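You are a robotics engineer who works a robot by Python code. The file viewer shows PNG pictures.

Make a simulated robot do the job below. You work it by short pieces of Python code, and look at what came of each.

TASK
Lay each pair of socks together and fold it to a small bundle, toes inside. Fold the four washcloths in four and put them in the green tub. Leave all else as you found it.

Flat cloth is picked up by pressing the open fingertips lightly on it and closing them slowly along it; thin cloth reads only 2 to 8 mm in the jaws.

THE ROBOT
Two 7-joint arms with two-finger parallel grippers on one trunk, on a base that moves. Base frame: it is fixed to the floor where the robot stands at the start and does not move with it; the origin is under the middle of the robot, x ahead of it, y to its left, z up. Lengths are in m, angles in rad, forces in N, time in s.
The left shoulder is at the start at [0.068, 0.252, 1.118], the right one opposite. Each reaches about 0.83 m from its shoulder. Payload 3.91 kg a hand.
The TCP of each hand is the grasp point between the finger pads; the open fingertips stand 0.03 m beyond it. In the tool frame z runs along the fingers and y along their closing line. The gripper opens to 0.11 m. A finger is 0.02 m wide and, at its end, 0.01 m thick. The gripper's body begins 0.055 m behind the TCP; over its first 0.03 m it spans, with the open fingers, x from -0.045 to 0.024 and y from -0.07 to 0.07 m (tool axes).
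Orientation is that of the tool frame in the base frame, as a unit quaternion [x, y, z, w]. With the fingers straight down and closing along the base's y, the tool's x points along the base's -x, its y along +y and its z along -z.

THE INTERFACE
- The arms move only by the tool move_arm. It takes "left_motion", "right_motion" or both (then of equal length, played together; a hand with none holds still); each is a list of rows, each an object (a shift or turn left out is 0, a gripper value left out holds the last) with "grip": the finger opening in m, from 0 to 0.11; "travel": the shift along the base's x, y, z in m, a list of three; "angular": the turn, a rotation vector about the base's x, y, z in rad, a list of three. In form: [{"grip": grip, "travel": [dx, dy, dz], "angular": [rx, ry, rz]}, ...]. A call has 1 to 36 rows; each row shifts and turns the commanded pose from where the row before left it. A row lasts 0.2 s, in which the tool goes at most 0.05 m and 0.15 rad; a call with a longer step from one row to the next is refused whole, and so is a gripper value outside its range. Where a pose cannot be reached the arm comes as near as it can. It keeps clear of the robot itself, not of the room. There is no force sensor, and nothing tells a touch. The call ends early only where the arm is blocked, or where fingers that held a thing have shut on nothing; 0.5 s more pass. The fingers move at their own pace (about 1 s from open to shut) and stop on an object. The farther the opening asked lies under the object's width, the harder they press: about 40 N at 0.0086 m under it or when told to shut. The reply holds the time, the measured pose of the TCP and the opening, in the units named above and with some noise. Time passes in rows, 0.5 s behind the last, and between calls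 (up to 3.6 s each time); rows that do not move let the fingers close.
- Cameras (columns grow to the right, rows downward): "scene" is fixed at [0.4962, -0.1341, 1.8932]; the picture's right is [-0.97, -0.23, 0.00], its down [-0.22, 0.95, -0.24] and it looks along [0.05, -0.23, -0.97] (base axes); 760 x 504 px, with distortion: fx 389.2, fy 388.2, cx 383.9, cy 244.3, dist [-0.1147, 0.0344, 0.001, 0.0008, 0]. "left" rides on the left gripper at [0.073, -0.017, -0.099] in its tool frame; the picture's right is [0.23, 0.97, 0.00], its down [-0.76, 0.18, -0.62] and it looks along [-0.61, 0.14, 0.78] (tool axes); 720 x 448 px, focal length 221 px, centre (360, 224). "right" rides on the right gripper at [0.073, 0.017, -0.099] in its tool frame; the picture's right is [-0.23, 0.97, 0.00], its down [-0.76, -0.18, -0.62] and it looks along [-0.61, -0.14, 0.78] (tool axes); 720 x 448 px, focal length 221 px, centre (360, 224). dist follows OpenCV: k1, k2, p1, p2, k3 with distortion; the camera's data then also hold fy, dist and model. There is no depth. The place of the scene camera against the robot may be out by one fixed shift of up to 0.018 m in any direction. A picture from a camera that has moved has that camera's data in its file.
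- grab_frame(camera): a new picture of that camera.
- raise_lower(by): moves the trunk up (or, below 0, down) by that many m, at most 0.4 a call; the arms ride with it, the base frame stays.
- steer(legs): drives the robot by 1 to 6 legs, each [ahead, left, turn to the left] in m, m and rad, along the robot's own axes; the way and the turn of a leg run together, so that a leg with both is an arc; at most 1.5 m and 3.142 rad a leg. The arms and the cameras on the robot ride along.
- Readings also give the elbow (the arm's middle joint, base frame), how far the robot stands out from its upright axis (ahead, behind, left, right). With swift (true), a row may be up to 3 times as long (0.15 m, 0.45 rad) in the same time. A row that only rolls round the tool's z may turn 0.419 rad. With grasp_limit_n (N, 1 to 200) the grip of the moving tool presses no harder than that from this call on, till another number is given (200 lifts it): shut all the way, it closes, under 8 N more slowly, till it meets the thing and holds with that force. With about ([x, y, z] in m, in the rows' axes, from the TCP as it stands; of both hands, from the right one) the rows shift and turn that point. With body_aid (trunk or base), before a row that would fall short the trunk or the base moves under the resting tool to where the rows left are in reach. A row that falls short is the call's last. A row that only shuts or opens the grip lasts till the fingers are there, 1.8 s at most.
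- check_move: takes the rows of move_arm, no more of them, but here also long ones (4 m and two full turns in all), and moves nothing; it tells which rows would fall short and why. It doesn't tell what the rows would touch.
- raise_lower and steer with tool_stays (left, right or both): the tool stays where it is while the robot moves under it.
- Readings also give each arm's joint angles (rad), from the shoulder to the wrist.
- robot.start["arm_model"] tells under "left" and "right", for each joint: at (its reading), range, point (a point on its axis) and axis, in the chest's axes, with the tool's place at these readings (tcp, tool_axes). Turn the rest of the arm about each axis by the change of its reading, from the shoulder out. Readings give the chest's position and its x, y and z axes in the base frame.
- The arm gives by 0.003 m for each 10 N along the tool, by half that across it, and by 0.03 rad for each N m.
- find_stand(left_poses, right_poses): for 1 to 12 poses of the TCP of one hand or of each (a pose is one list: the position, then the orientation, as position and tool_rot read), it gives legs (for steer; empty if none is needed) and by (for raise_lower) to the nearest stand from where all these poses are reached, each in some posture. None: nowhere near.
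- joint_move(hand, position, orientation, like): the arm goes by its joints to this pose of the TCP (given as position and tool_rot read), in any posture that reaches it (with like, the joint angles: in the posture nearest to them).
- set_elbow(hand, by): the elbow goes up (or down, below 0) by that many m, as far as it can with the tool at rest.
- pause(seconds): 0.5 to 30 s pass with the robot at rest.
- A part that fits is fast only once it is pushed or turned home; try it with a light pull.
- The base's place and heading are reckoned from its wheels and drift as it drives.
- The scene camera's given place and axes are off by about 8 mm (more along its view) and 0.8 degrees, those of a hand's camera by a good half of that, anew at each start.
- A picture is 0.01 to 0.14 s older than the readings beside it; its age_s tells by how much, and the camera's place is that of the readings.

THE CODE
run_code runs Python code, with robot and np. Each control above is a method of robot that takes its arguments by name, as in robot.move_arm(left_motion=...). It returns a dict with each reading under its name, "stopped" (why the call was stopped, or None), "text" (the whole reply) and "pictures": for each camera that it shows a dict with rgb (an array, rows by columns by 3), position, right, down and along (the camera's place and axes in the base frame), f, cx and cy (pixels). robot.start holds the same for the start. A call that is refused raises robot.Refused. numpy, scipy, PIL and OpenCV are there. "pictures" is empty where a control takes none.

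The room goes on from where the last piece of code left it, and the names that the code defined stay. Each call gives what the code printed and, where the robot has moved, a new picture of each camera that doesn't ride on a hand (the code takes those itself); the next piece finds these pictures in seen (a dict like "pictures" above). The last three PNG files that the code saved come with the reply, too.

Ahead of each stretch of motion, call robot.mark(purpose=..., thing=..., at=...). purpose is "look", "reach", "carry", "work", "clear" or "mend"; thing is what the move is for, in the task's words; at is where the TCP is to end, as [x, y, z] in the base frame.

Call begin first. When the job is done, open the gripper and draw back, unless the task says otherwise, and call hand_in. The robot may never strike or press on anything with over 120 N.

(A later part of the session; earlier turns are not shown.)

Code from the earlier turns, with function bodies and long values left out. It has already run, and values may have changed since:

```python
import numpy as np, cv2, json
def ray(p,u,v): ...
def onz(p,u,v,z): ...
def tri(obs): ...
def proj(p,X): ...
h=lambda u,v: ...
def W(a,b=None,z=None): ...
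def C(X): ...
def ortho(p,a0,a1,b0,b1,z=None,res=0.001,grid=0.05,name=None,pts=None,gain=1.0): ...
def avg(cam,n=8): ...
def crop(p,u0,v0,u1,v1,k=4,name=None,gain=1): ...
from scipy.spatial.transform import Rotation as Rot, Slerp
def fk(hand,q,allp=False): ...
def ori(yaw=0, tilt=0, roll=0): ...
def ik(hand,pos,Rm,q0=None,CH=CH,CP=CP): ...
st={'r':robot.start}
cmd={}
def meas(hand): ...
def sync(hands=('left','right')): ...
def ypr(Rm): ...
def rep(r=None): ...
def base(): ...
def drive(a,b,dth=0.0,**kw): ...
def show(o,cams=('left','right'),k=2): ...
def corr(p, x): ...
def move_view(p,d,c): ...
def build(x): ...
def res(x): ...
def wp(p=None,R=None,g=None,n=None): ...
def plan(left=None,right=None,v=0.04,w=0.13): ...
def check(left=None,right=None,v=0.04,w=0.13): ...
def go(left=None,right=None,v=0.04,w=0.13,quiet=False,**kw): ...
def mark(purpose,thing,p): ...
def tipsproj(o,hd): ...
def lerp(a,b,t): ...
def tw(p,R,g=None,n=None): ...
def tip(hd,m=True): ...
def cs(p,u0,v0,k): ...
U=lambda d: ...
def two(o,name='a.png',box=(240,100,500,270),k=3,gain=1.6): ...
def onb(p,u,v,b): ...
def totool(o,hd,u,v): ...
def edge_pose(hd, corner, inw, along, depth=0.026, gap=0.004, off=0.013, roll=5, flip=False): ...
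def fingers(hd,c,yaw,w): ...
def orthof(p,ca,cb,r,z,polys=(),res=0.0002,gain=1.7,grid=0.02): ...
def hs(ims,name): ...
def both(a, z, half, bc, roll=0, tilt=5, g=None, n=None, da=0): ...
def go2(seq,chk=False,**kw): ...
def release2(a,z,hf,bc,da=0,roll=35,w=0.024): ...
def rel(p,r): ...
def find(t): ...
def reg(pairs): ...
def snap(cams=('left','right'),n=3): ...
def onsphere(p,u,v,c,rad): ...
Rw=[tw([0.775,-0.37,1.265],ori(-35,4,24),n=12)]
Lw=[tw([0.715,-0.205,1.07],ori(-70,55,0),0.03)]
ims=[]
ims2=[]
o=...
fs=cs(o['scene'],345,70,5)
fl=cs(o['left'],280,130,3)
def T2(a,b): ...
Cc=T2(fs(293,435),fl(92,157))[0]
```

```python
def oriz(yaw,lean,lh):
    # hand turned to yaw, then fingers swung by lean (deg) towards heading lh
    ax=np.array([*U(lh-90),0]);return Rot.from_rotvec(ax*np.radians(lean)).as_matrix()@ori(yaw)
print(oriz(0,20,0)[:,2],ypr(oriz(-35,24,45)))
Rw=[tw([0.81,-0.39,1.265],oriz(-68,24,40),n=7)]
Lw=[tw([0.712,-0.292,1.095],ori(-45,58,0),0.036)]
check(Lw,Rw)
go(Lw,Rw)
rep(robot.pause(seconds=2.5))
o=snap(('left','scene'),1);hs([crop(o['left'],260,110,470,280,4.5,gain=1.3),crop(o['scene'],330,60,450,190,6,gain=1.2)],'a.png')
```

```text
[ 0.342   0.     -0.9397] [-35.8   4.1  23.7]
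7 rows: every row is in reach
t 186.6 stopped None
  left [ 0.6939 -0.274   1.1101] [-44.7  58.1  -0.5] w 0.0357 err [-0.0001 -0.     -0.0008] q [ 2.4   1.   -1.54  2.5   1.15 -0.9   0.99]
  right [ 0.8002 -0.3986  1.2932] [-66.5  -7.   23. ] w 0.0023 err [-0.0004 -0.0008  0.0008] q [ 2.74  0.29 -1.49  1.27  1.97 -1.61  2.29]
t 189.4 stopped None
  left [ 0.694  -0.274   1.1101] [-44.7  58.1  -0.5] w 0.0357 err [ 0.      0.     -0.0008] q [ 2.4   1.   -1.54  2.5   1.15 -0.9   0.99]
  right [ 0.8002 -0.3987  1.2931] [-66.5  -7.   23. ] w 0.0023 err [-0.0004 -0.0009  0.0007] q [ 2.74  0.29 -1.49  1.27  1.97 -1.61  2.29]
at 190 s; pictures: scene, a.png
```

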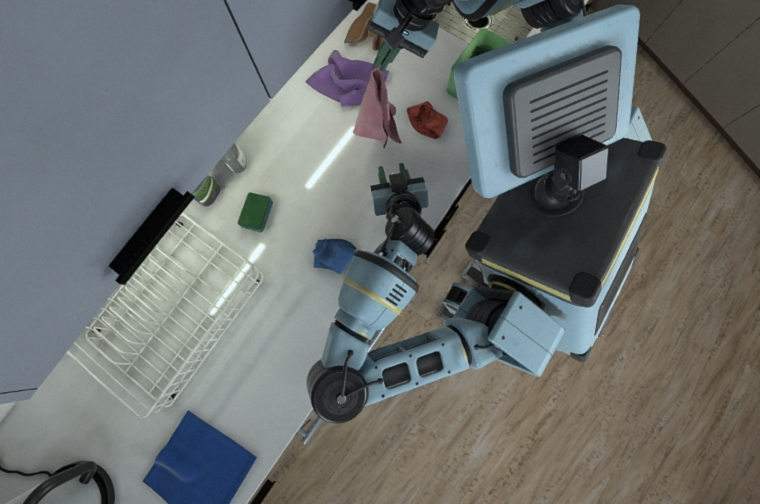

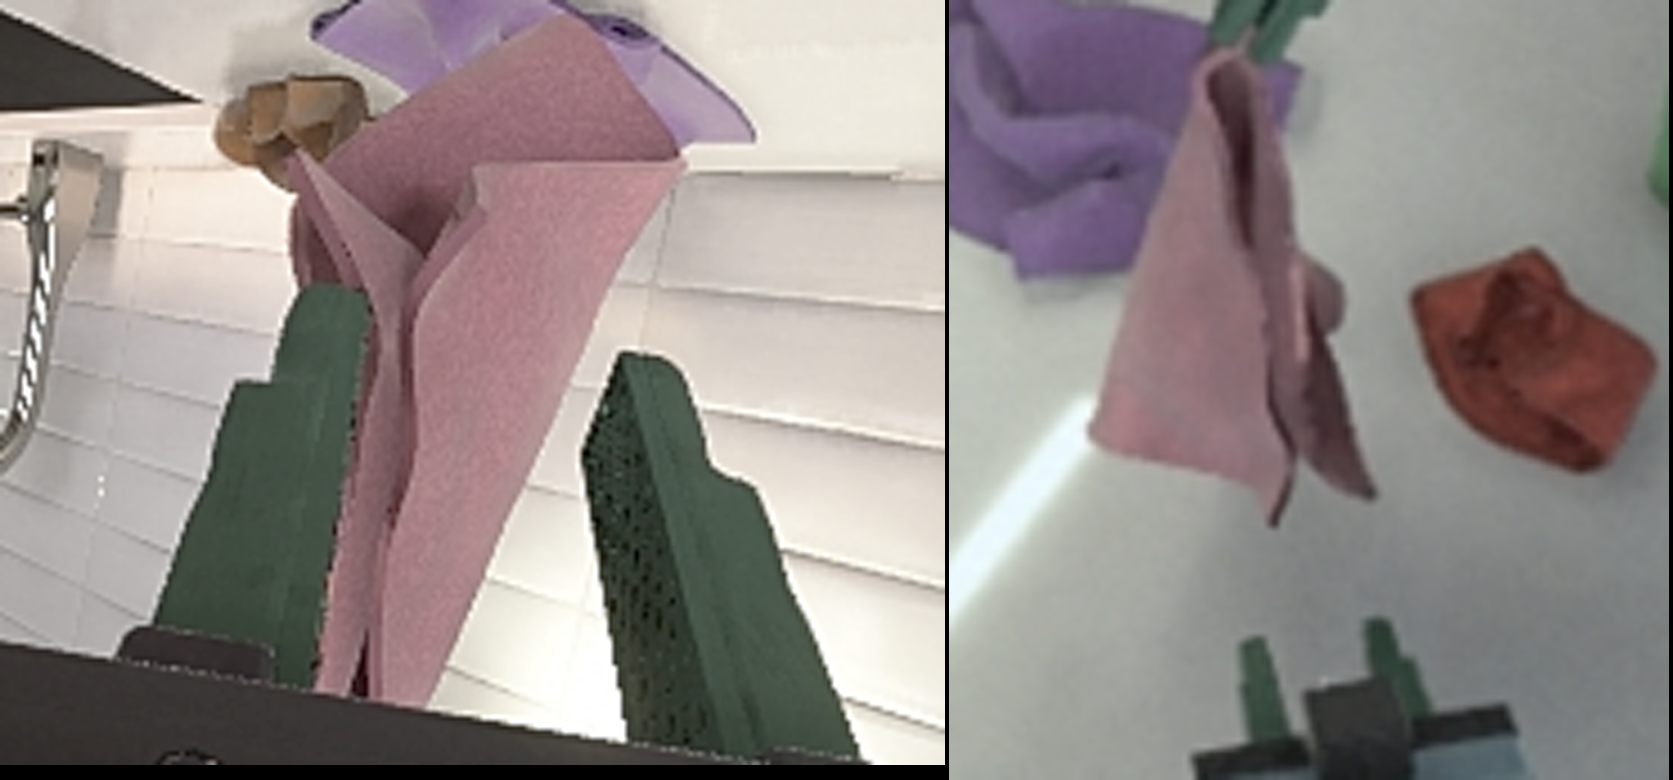

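```python
fs=cs(o['scene'],330,60,6);fl=cs(o['left'],260,110,4.5)
Cc,e=T2(fs(325,524),fl(478,167));print('C',Cc,e,np.linalg.norm(Cc-tip('right')));print('D',T2(fs(427,495),fl(290,148)))
print('AC',T2(fs(343,455),fl(432,280)),T2(fs(320,395),fl(415,400)));print('fold',T2(fs(143,438),fl(686,160)))
p,Rm=meas('left')
for y in(-.023,.023):print((proj(o['scene'],W(p+Rm@[0,y,0.03]))-[330,60]+.5)*6)
```

```text
C [ 0.765  -0.3448  1.0442] 0.0005 0.23059739091853407
D (array([ 0.7375, -0.3764,  1.0494]), 0.0003)
AC (array([ 0.771 , -0.3606,  1.069 ]), 0.0027) (array([ 0.783 , -0.3656,  1.0971]), 0.0005)
fold (array([ 0.864 , -0.3493,  1.0096]), 0.0001)
[421.7804 624.2963]
[301.7236 643.6132]
at 190 s; pictures: none, as the robot has not moved
```

```python
RL=ori(-40,58,0);d=RL[:,2];fw=-RL[:,0];lf=RL[:,1]
tg=Cc+0.019*d+0.012*fw+0.003*lf;print(tg)
Lw=[tw(tg-0.035*d,RL,0.032,n=3),tw(tg,RL,n=3)]
check(Lw)
go(Lw)
o=snap(('left','scene'),1);hs([crop(o['left'],260,110,470,280,4.5,gain=1.3),crop(o['scene'],330,60,450,190,6,gain=1.2)],'a.png')
```

```text
[ 0.7842 -0.3569  1.0443]
6 rows: every row is in reach
t 192.1 stopped None
  left [ 0.7651 -0.3402  1.0607] [-40.   57.9   0. ] w 0.0327 err [0.0004 0.0004 0.0005] q [ 2.25  0.68 -1.62  2.27  0.82 -0.96  1.19]
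  right [ 0.8002 -0.3987  1.2931] [-66.5  -7.   23. ] w 0.0023 err [-0.0004 -0.0009  0.0007] q [ 2.74  0.29 -1.49  1.27  1.97 -1.61  2.29]
at 192 s; pictures: scene, a.png
```

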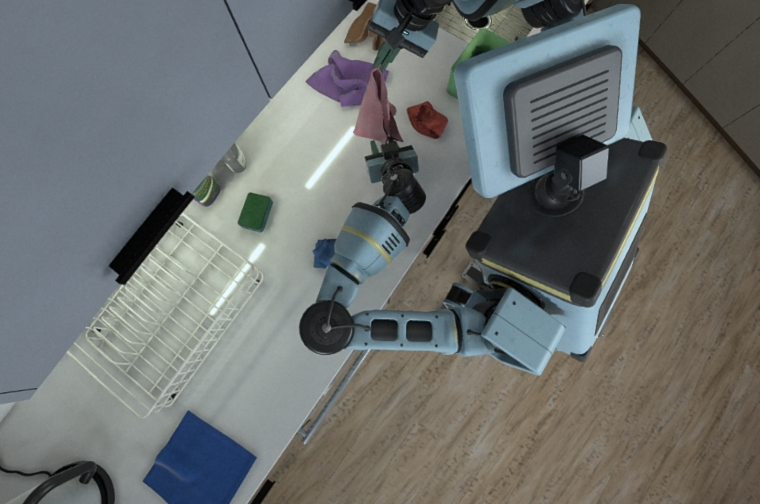

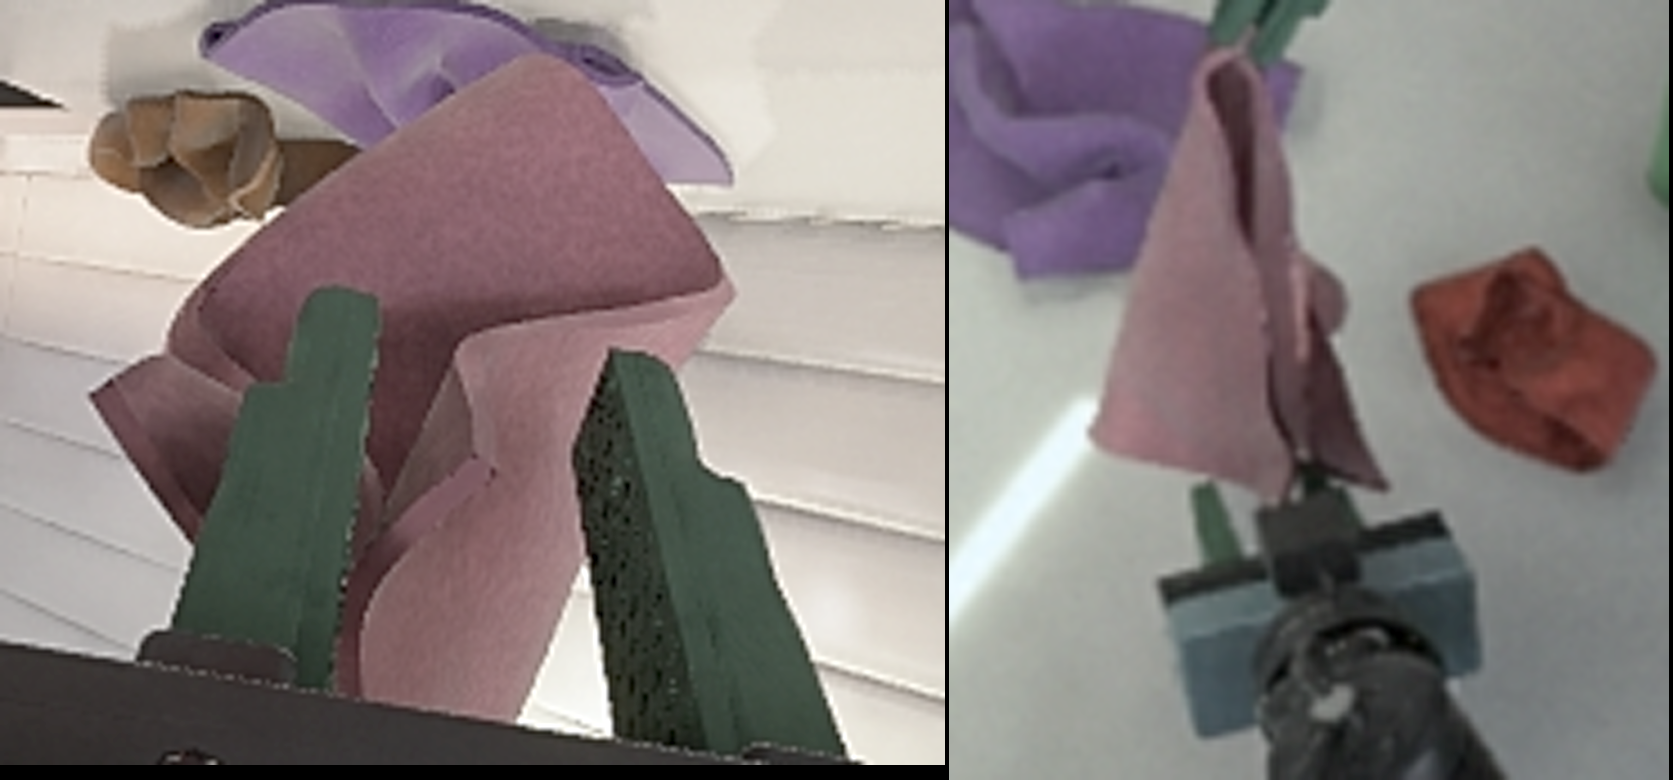

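```python
go([wp(g=0.0,n=3),wp(n=1)],quiet=True);print(st['r']['left_width'])
bc=-0.315;hf=0.104
mark('work','pink washcloth',[0.70,bc+hf,1.21])
Lw=[tw([0.755,-0.28,1.14],ori(-60,38,0)),both(0.70,1.18,hf,bc,0,10)[0]]
Rw=[tw([0.77,-0.415,1.24],oriz(5,18,55)),both(0.70,1.18,hf,bc,0,10)[1]]
check(Lw,Rw,w=0.145)
go(Lw,Rw,w=0.145)
o=snap(('left','right','scene'),1)
hs([crop(o['scene'],350,80,470,210,5.5,gain=1.3),crop(o['left'],290,60,440,270,3.4,gain=1.3),crop(o['right'],290,60,450,270,3.4,gain=1.3)],'a.png')
```

```text
0.0034
20 rows: every row is in reach
t 203.2 stopped None
  left [ 0.7007 -0.205   1.2101] [-90.   10.1  -0. ] w 0.0032 err [0.0007 0.0007 0.0006] q [ 2.62  0.7  -1.44  1.75  2.18 -1.79 -0.39]
  right [ 0.7003 -0.4247  1.2097] [89.9 10.   0.1] w 0.0023 err [ 0.0003 -0.0005  0.0002] q [ 2.52  0.42 -1.3   1.66  2.09 -1.79 -0.14]
at 205 s; pictures: scene, a.png
```

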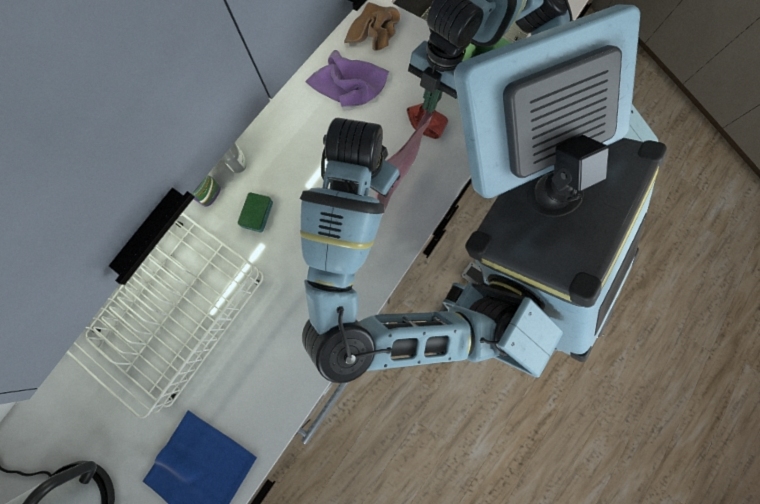

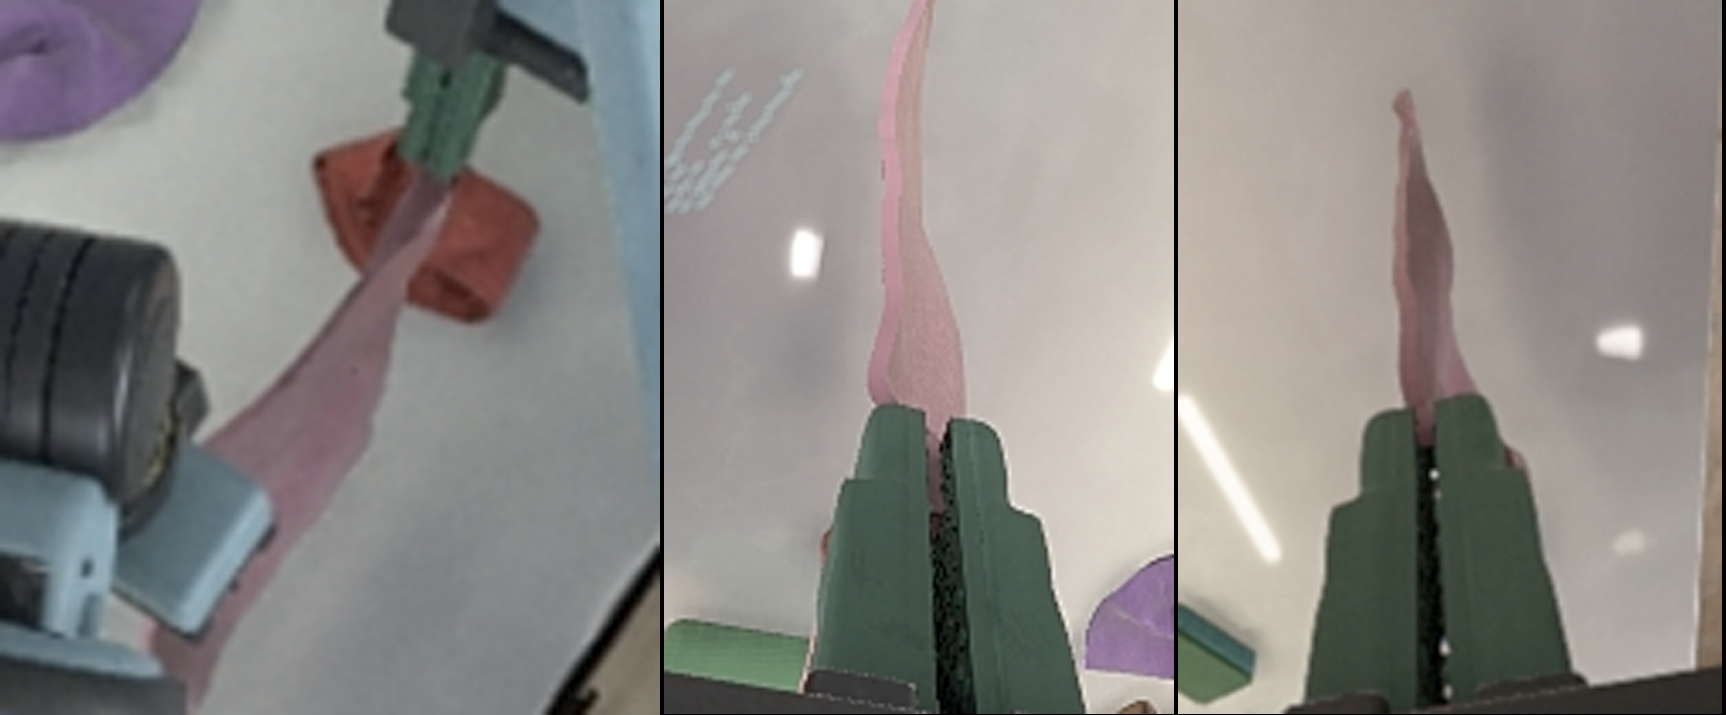

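```python
hf=0.106
mark('work','pink washcloth',[0.835,bc+hf,1.07])
go2([both(0.69,1.165,hf,bc,0,9,n=2),both(0.725,1.135,hf,bc,0,7,n=2),both(0.835,1.035,hf,bc,0,5,n=6)],chk=True)
o=snap(('left','right'),2)
hs([ortho(o[c],0.64,0.88,bc-0.17,bc+0.17,res=0.0004,grid=0.02,z=0.915,gain=1.2) for c in('left','right')],'o.png')
```

```text
10 rows: every row is in reach
t 208.2 stopped None
  left [ 0.8362 -0.2055  1.0653] [-90.    5.3  -0. ] w 0.0032 err [0.0012 0.0009 0.0004] q [ 2.35  0.55 -1.62  1.46  1.86 -1.63 -0.66]
  right [ 0.8353 -0.4241  1.0651] [90.   5.1  0.1] w 0.0023 err [ 0.0003 -0.0005  0.0002] q [ 2.27  0.31 -1.48  1.36  1.78 -1.68 -0.48]
at 208 s; pictures: scene, o.png
```

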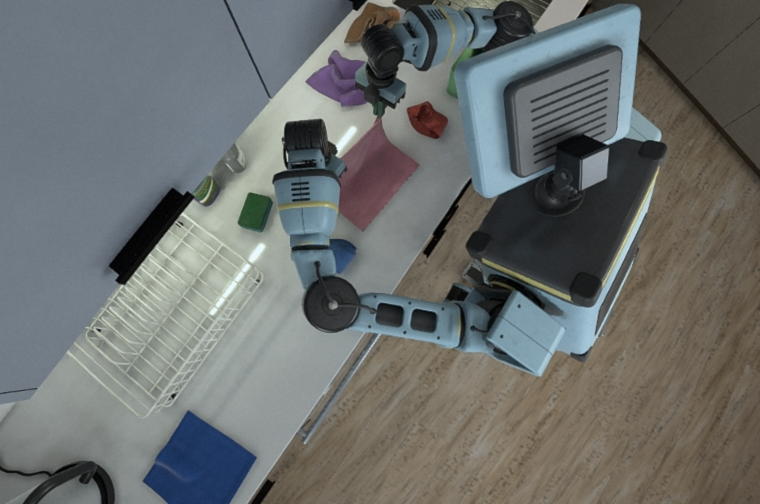

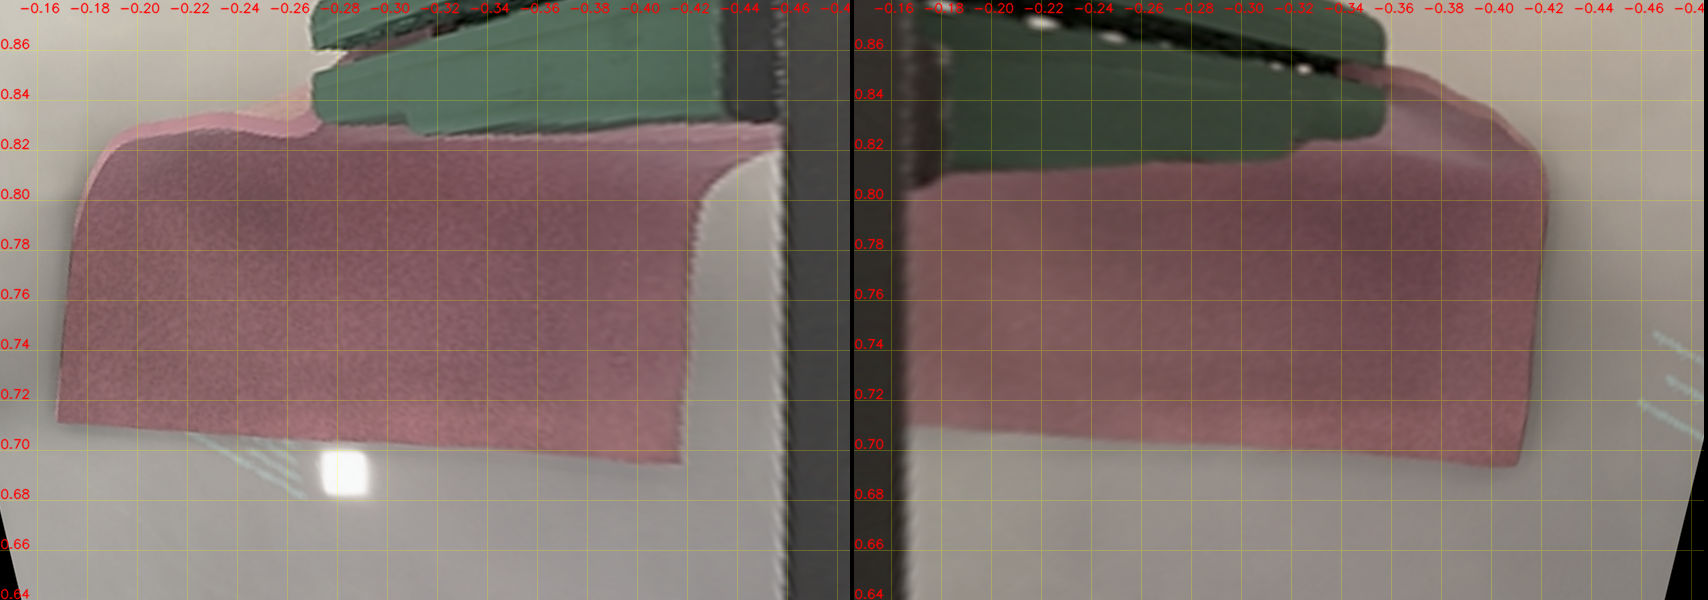

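```python
def fold1(TL,TR,roll=32,dyaw=0):
    PL,PR=tip('left',False),tip('right',False);seq=[]
    for fa,fz,fr,fb in[(0.29,0.90,0.23,0.4),(0.61,0.68,0.5,0.7),(0.85,0.36,0.77,0.92),(0.97,0.12,0.94,1),(1,0,1,1)]:
        s=[]
        for P0,T_,sg in((PL,TL,1),(PR,TR,-1)):
            p=[P0[0]+(T_[0]-P0[0])*fa,P0[1]+(T_[1]-P0[1])*fb,0.929+(P0[2]-0.929)*fz]
            s.append(tw(p,ori(-90*sg+dyaw*fb,4*(1-fr),sg*roll*fr),n=2 if fa<1 else 1))
        seq.append(s)
    return seq
def letgo(hd,w=0.024,back=0.03,push=0.006):
    p,Rm=cmd[hd];t=p+0.03*Rm[:,2];up=Rm[:,1]*np.sign(Rm[2,1]);k=(w-st['r'][hd+'_width'])/2
    out=-Rm[:,2].copy();hz=out*[1,1,0];hz/=np.linalg.norm(hz)
    return [tw(t+k*up,Rm,w,n=2),tw(t+k*up+back*out+push*hz,Rm,n=2)]
mark('work','pink washcloth',[0.71,-0.185,0.954])
go2(fold1((0.727,-0.185),(0.705,-0.395),dyaw=-4),chk=True)
o=snap(('left','right'),2);two(o,box=(200,60,500,270),k=2.8,gain=1.2)
```

```text
9 rows: every row is in reach
t 210.5 stopped None
  left [ 0.7116 -0.1842  0.9555] [-93.9   0.2  32. ] w 0.0032 err [ 0.0005 -0.0003  0.0011] q [ 2.28  0.9  -1.83  2.44  1.03 -1.36 -0.02]
  right [ 0.6891 -0.3942  0.9547] [ 86.2   0.1 -31.9] w 0.0023 err [-0.0001 -0.0003  0.0003] q [ 2.28  0.26 -1.77  2.23  1.16 -1.59  0.51]
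at 210 s; pictures: scene, a.png
```

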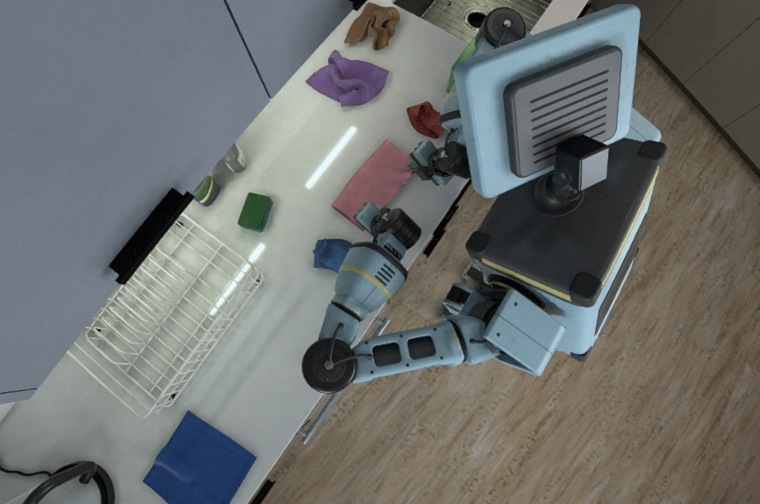

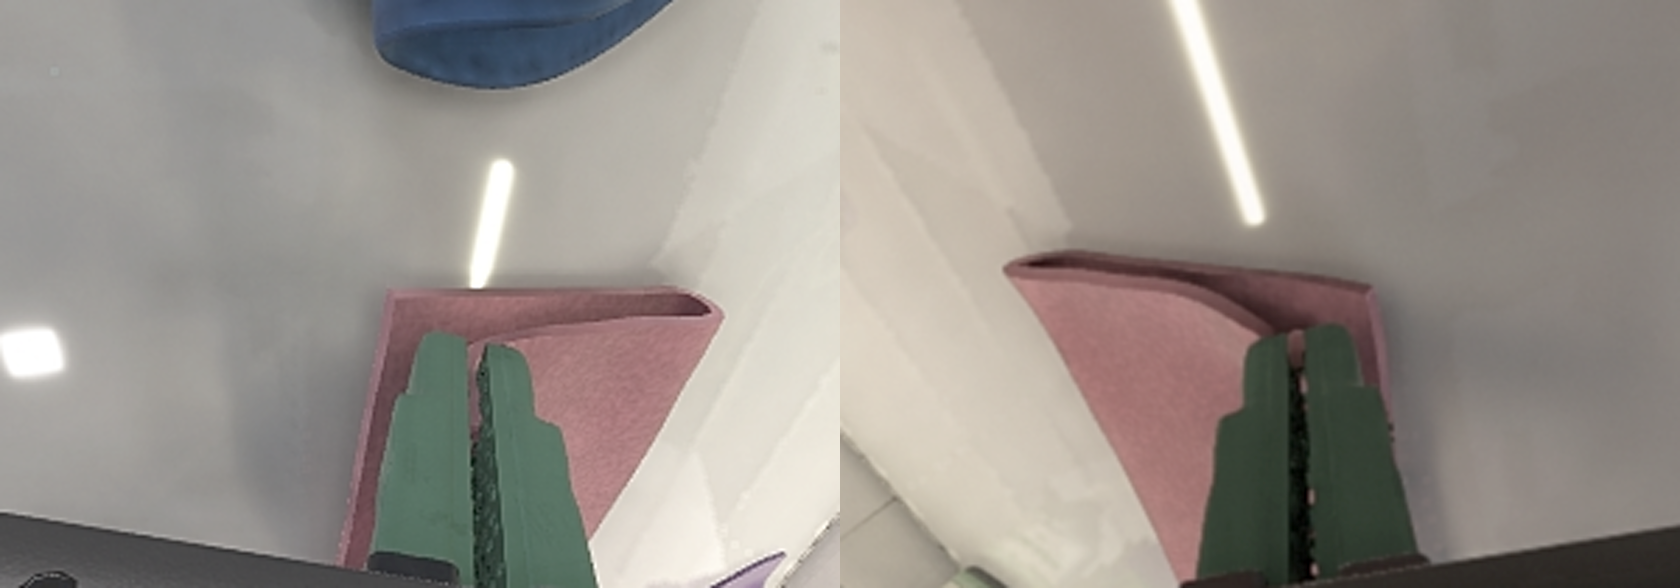

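```python
go([tw([0.727,-0.178,0.929],cmd['left'][1],n=1)],[tw([0.704,-0.399,0.929],cmd['right'][1],n=1)],quiet=True)
mark('clear','pink washcloth',[0.69,-0.18,0.99])
Lw=letgo('left',back=0.022,push=0.004);Rw=letgo('right',back=0.022,push=0.004)
go(Lw,Rw,quiet=True)
mark('reach','pink washcloth',[0.745,-0.38,1.03])
Lw=[tw([0.725,-0.25,1.0],ori(-62,0,18),0.035),tw([0.745,-0.38,1.0],ori(-12,0,3),0.036)]
Rw=[tw([0.71,-0.50,1.03],ori(62,0,-15)),tw([0.73,-0.60,1.05],ori(15,0,0),0.042)]
check(Lw,Rw)
go(Lw,Rw)
o=snap(('left',),2);show(o,('left',))
ortho(o['left'],0.66,0.88,-0.45,-0.13,res=0.0003,grid=0.02,z=0.918,gain=1.2,name='o.png');
```

```text
12 rows: every row is in reach
t 215.2 stopped None
  left [ 0.7461 -0.3814  1.0308] [-11.9  -0.2   3.1] w 0.0363 err [0.0014 0.0001 0.0008] q [ 2.34  0.16 -1.61  1.57  1.82 -1.63  1.19]
  right [ 0.7299 -0.6002  1.0798] [15.  -0.1  0.3] w 0.0424 err [-0.0001 -0.0002 -0.0002] q [ 2.4   0.88 -1.53  1.95  1.9  -1.76  0.87]
at 215 s; pictures: scene, l.png, o.png
```

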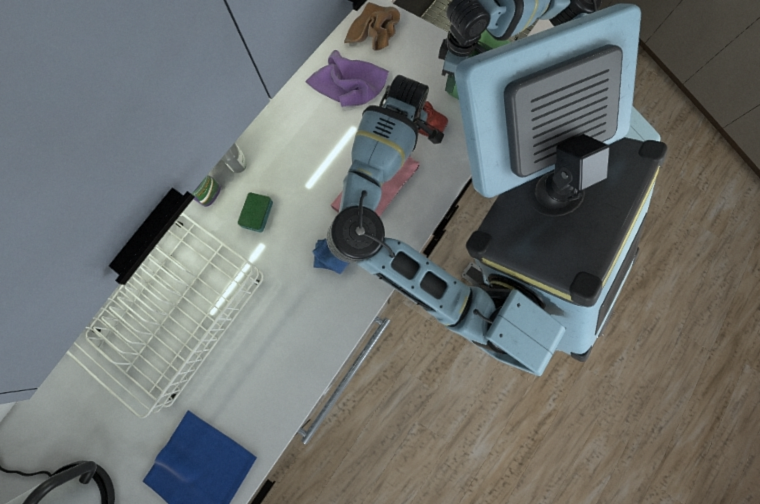

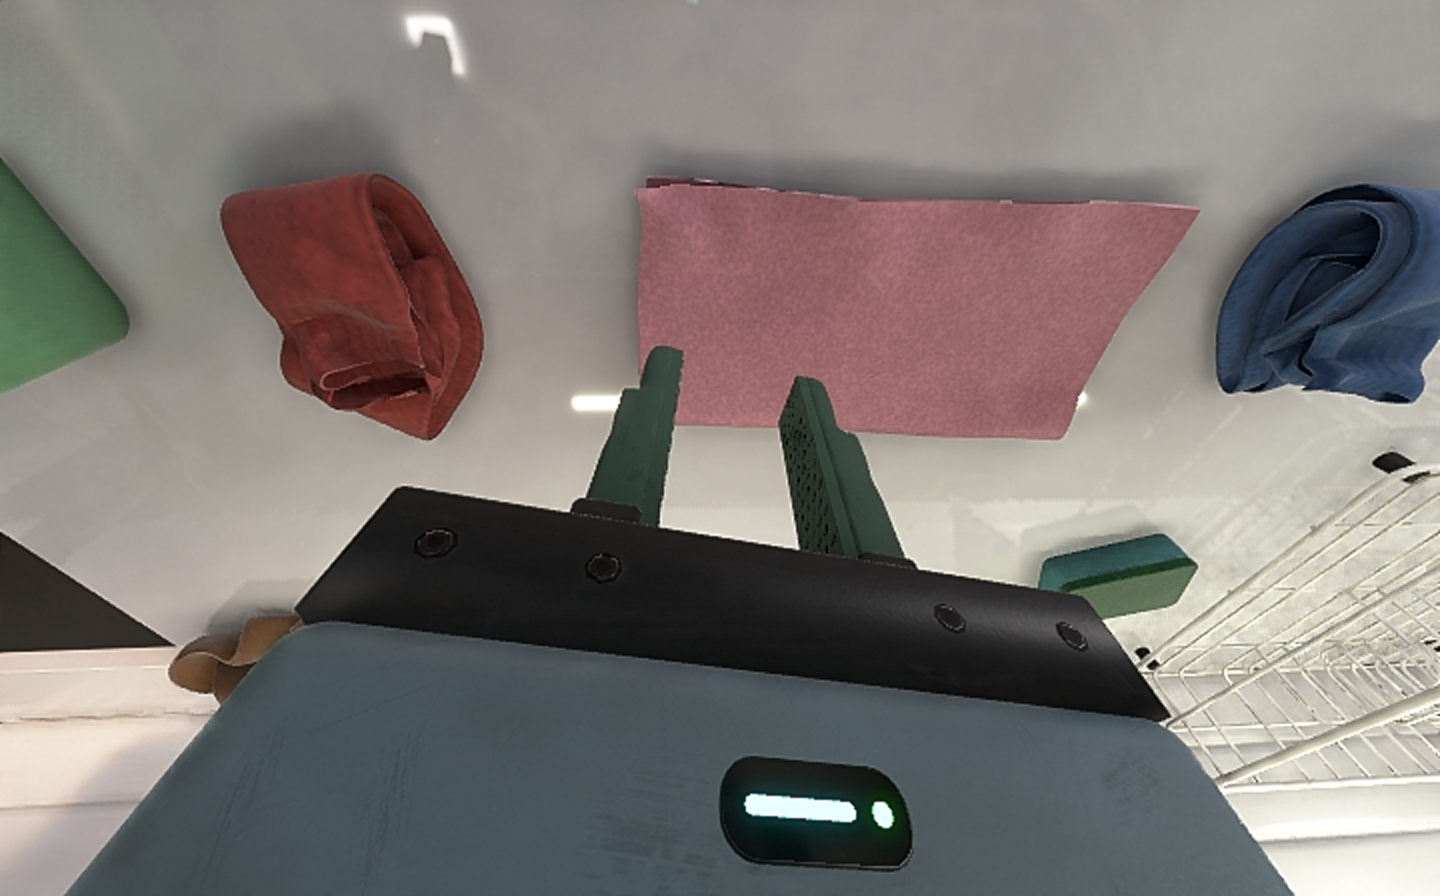

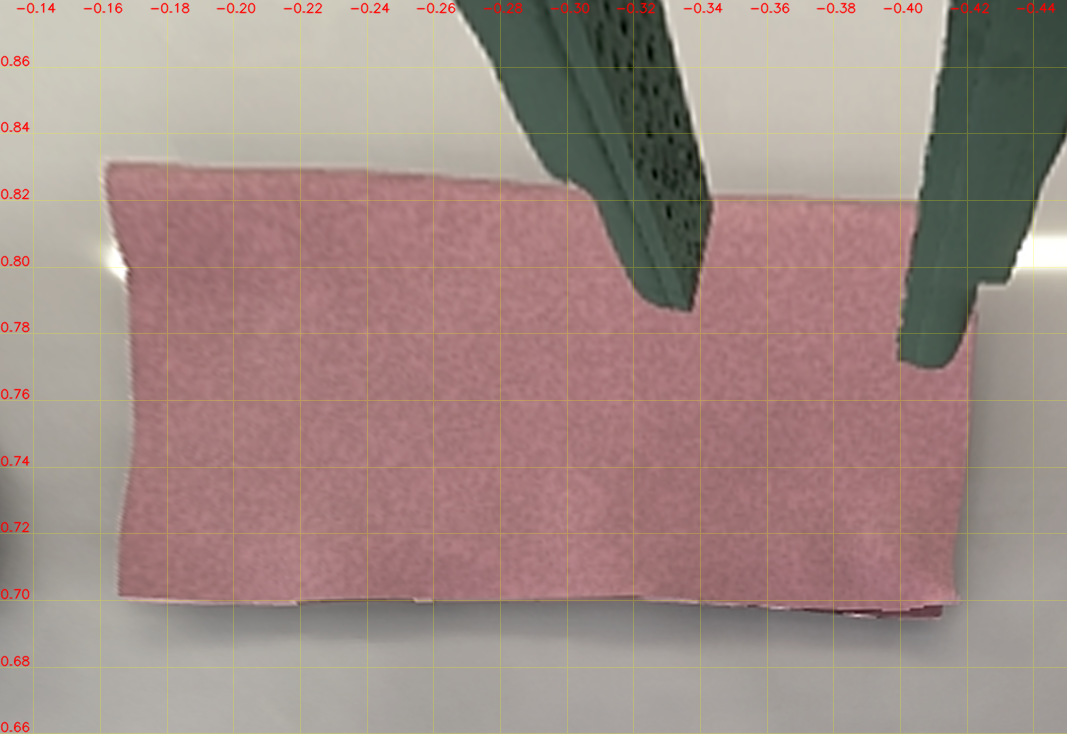

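```python
o=snap(('scene','left','right'))
rep()
print(tip('left'),tip('right'))
c,yaw,roll,w=edge_pose('left',(0.758,-0.421),87,0,depth=0.031,gap=0.004,off=0,roll=5);print(c,yaw,roll,w)
hs([orthof(o['left'],0.76,-0.32,0.18,0.918,fingers('left',c,yaw,w),res=0.0004),orthof(o['right'],0.76,-0.32,0.18,0.918,fingers('left',c,yaw,w),res=0.0004)],'a.png')
ortho(o['scene'],0.5,1.25,-0.95,0.15,z=0.918,res=0.0008,name='b.png',gain=1.3)
show(o,('left',))
```

```text
t 215.2 stopped None
  left [ 0.7461 -0.3814  1.0308] [-11.9  -0.2   3.1] w 0.0363 err [0.0014 0.0001 0.0008] q [ 2.34  0.16 -1.61  1.57  1.82 -1.63  1.19]
  right [ 0.7299 -0.6002  1.0798] [15.  -0.1  0.3] w 0.0424 err [-0.0001 -0.0002 -0.0002] q [ 2.4   0.88 -1.53  1.95  1.9  -1.76  0.87]
[ 0.7463 -0.3798  1.0008] [ 0.7298 -0.6001  1.0498]
[ 0.7587 -0.4075] -3 5 0.035
at 215 s; pictures: a.png, b.png, l.png
```

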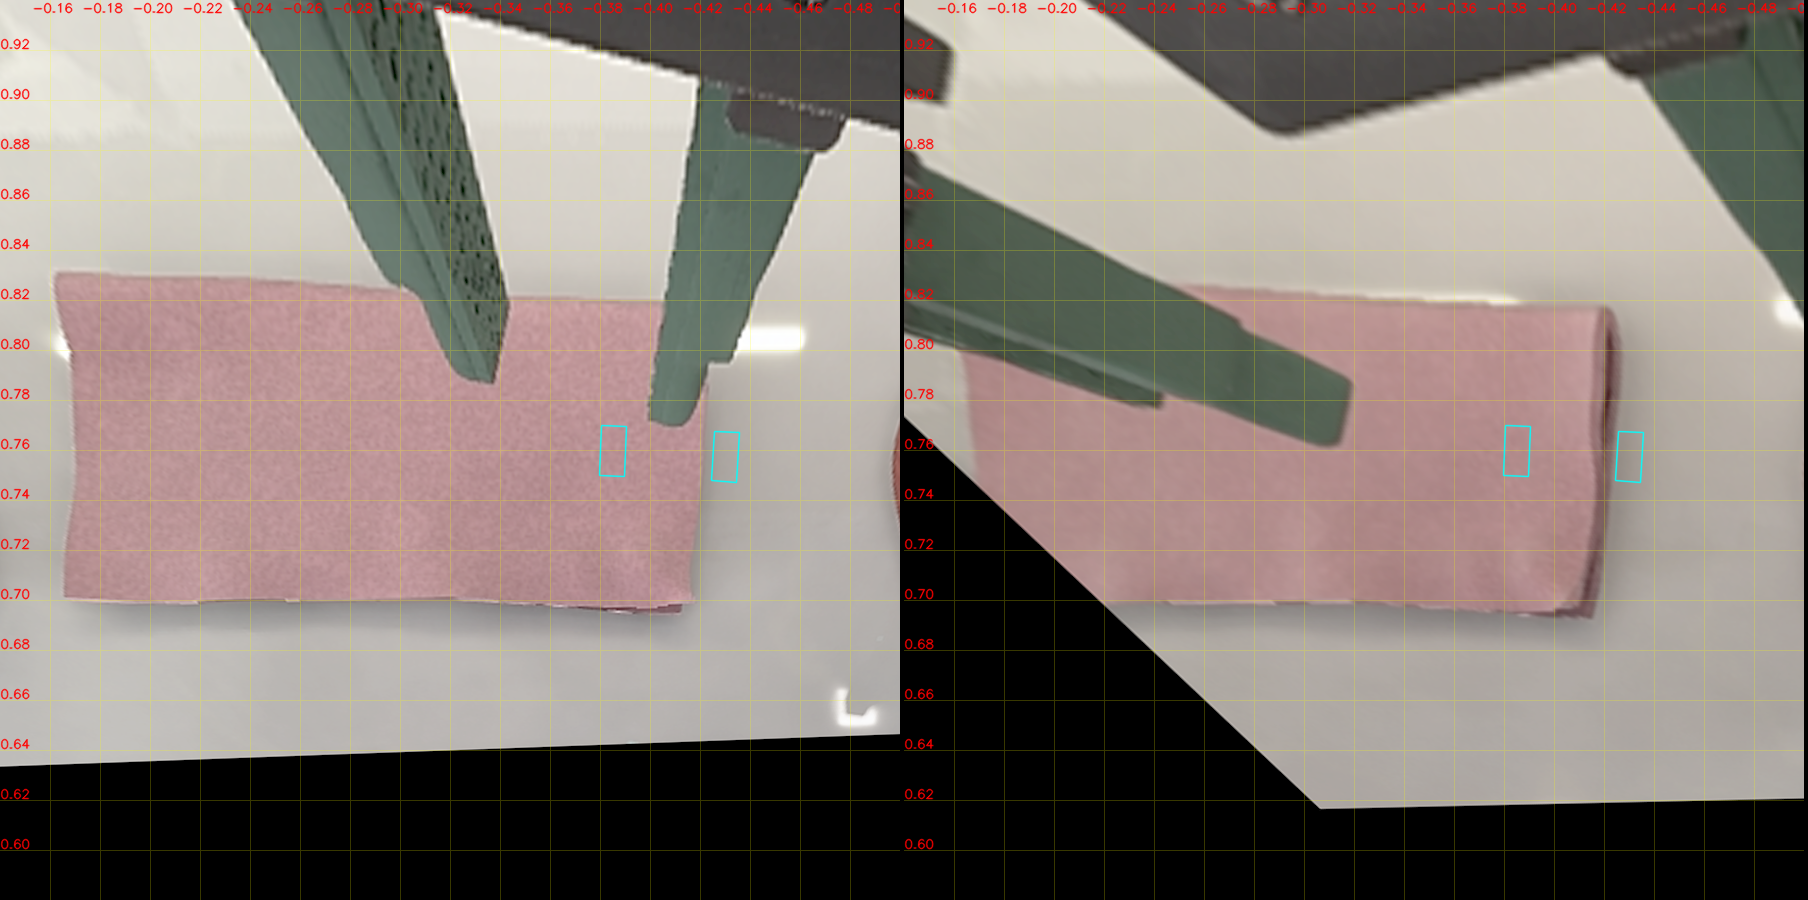

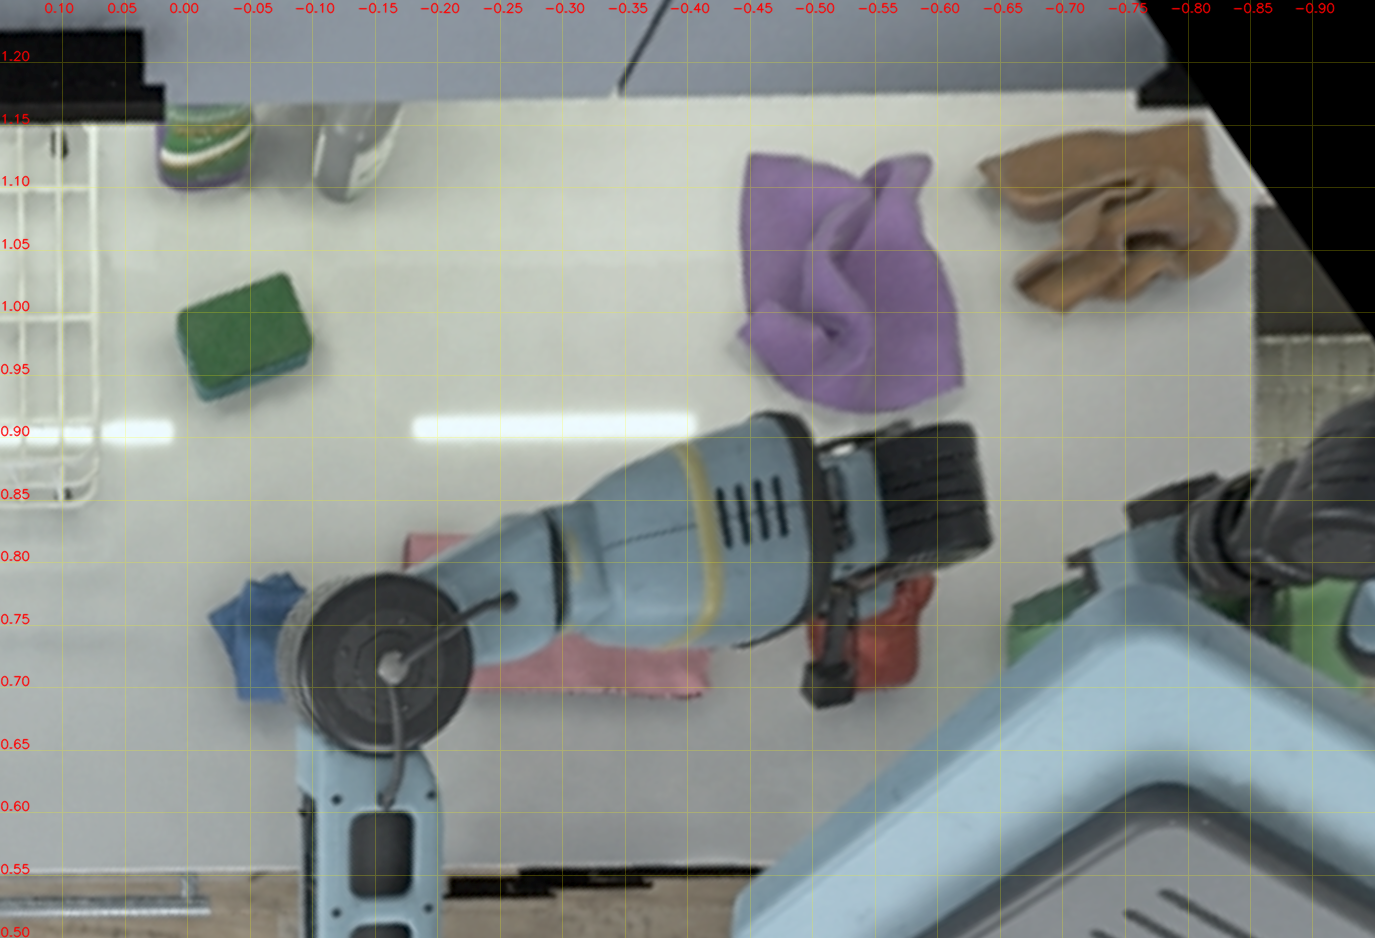

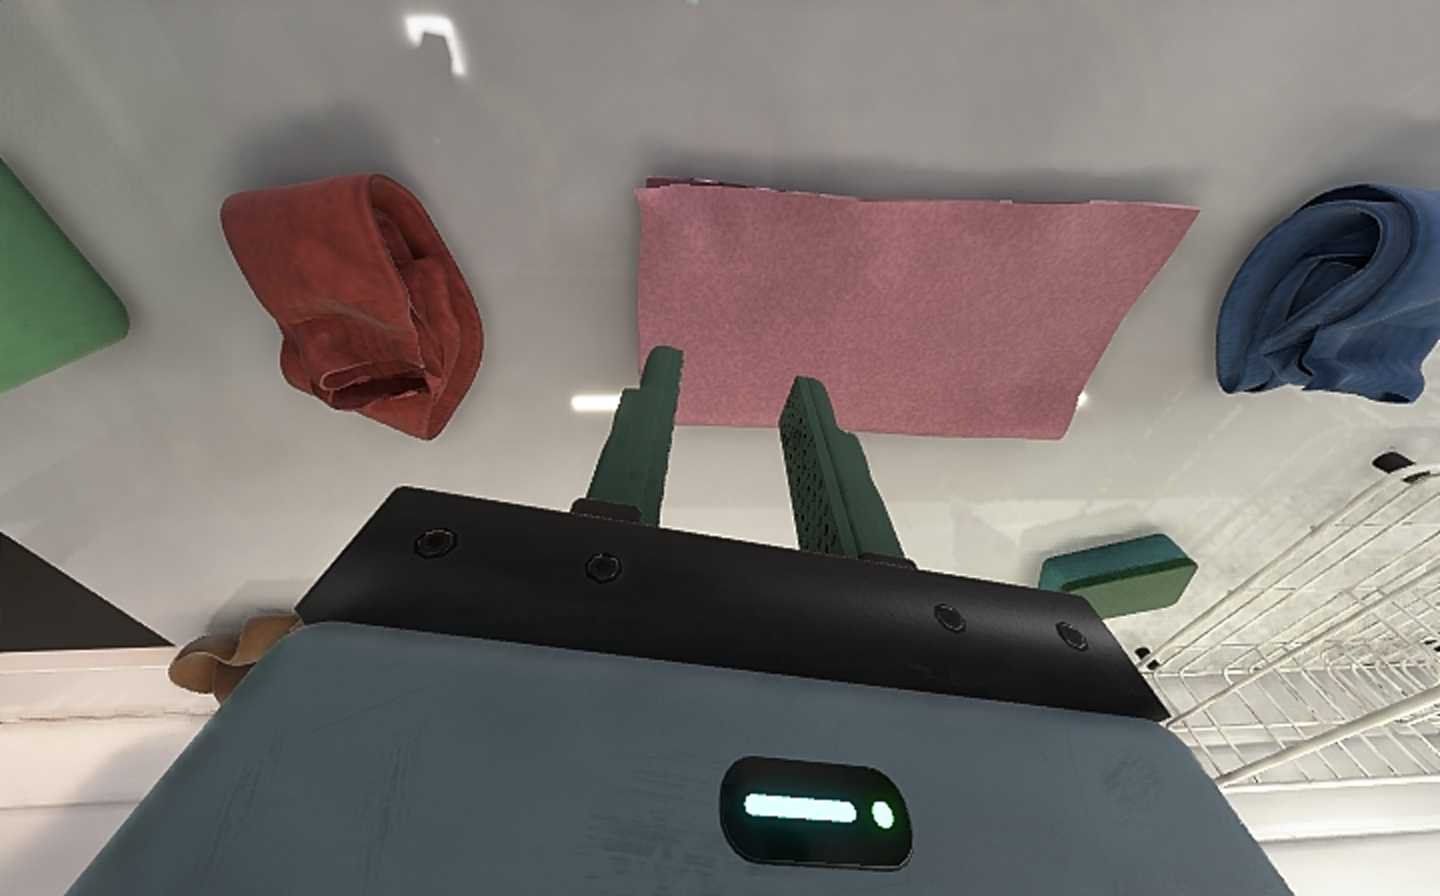

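```python
c,yaw,roll,w=edge_pose('left',(0.758,-0.422),87,0,depth=0.031,gap=0.004,off=0,roll=5)
R0=ori(yaw,0,roll)
mark('reach','pink washcloth',[*c,0.943])
c2=c+0.004*U(87)
go(left=[tw([*c,0.945],R0,w,n=2),tw([*c,0.9135],R0,w,n=2),tw([*c2,0.9135],R0,0.0,n=7),wp(n=2)])
print(tip('left'))
o=snap();two(o,box=(200,80,520,300),k=2)
```

```text
t 228.8 stopped None
  left [ 0.7596 -0.4077  0.9479] [-2.7  0.2  5.1] w 0.0061 err [ 0.0008 -0.0006  0.0045] q [ 2.22  0.04 -1.73  1.46  1.72 -1.52  1.33]
  right [ 0.729  -0.5999  1.0802] [15.1 -0.1  0.1] w 0.0424 err [-0.001   0.0001  0.0002] q [ 2.42  0.88 -1.56  1.95  1.9  -1.75  0.86]
[ 0.7598 -0.4051  0.918 ]
at 229 s; pictures: scene, a.png
```

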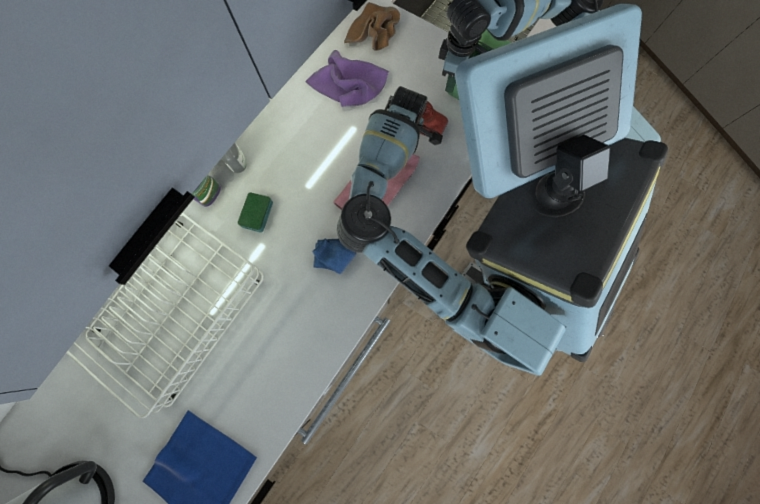

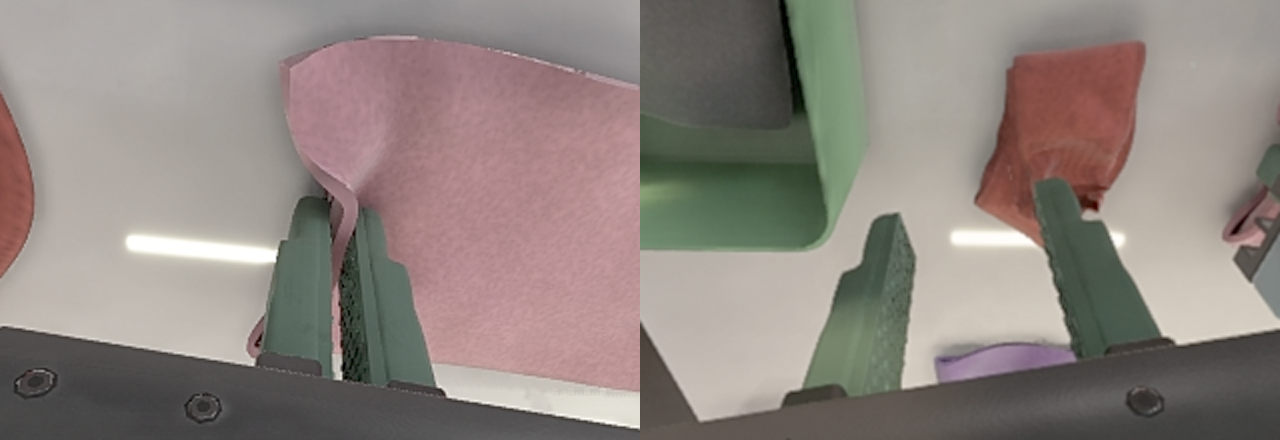

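```python
hs([crop(o['left'],310,130,430,280,7,gain=1.7),crop(o['right'],470,130,590,280,7,gain=1.7)],'a.png')
```

```text
at 229 s; pictures: a.png
```

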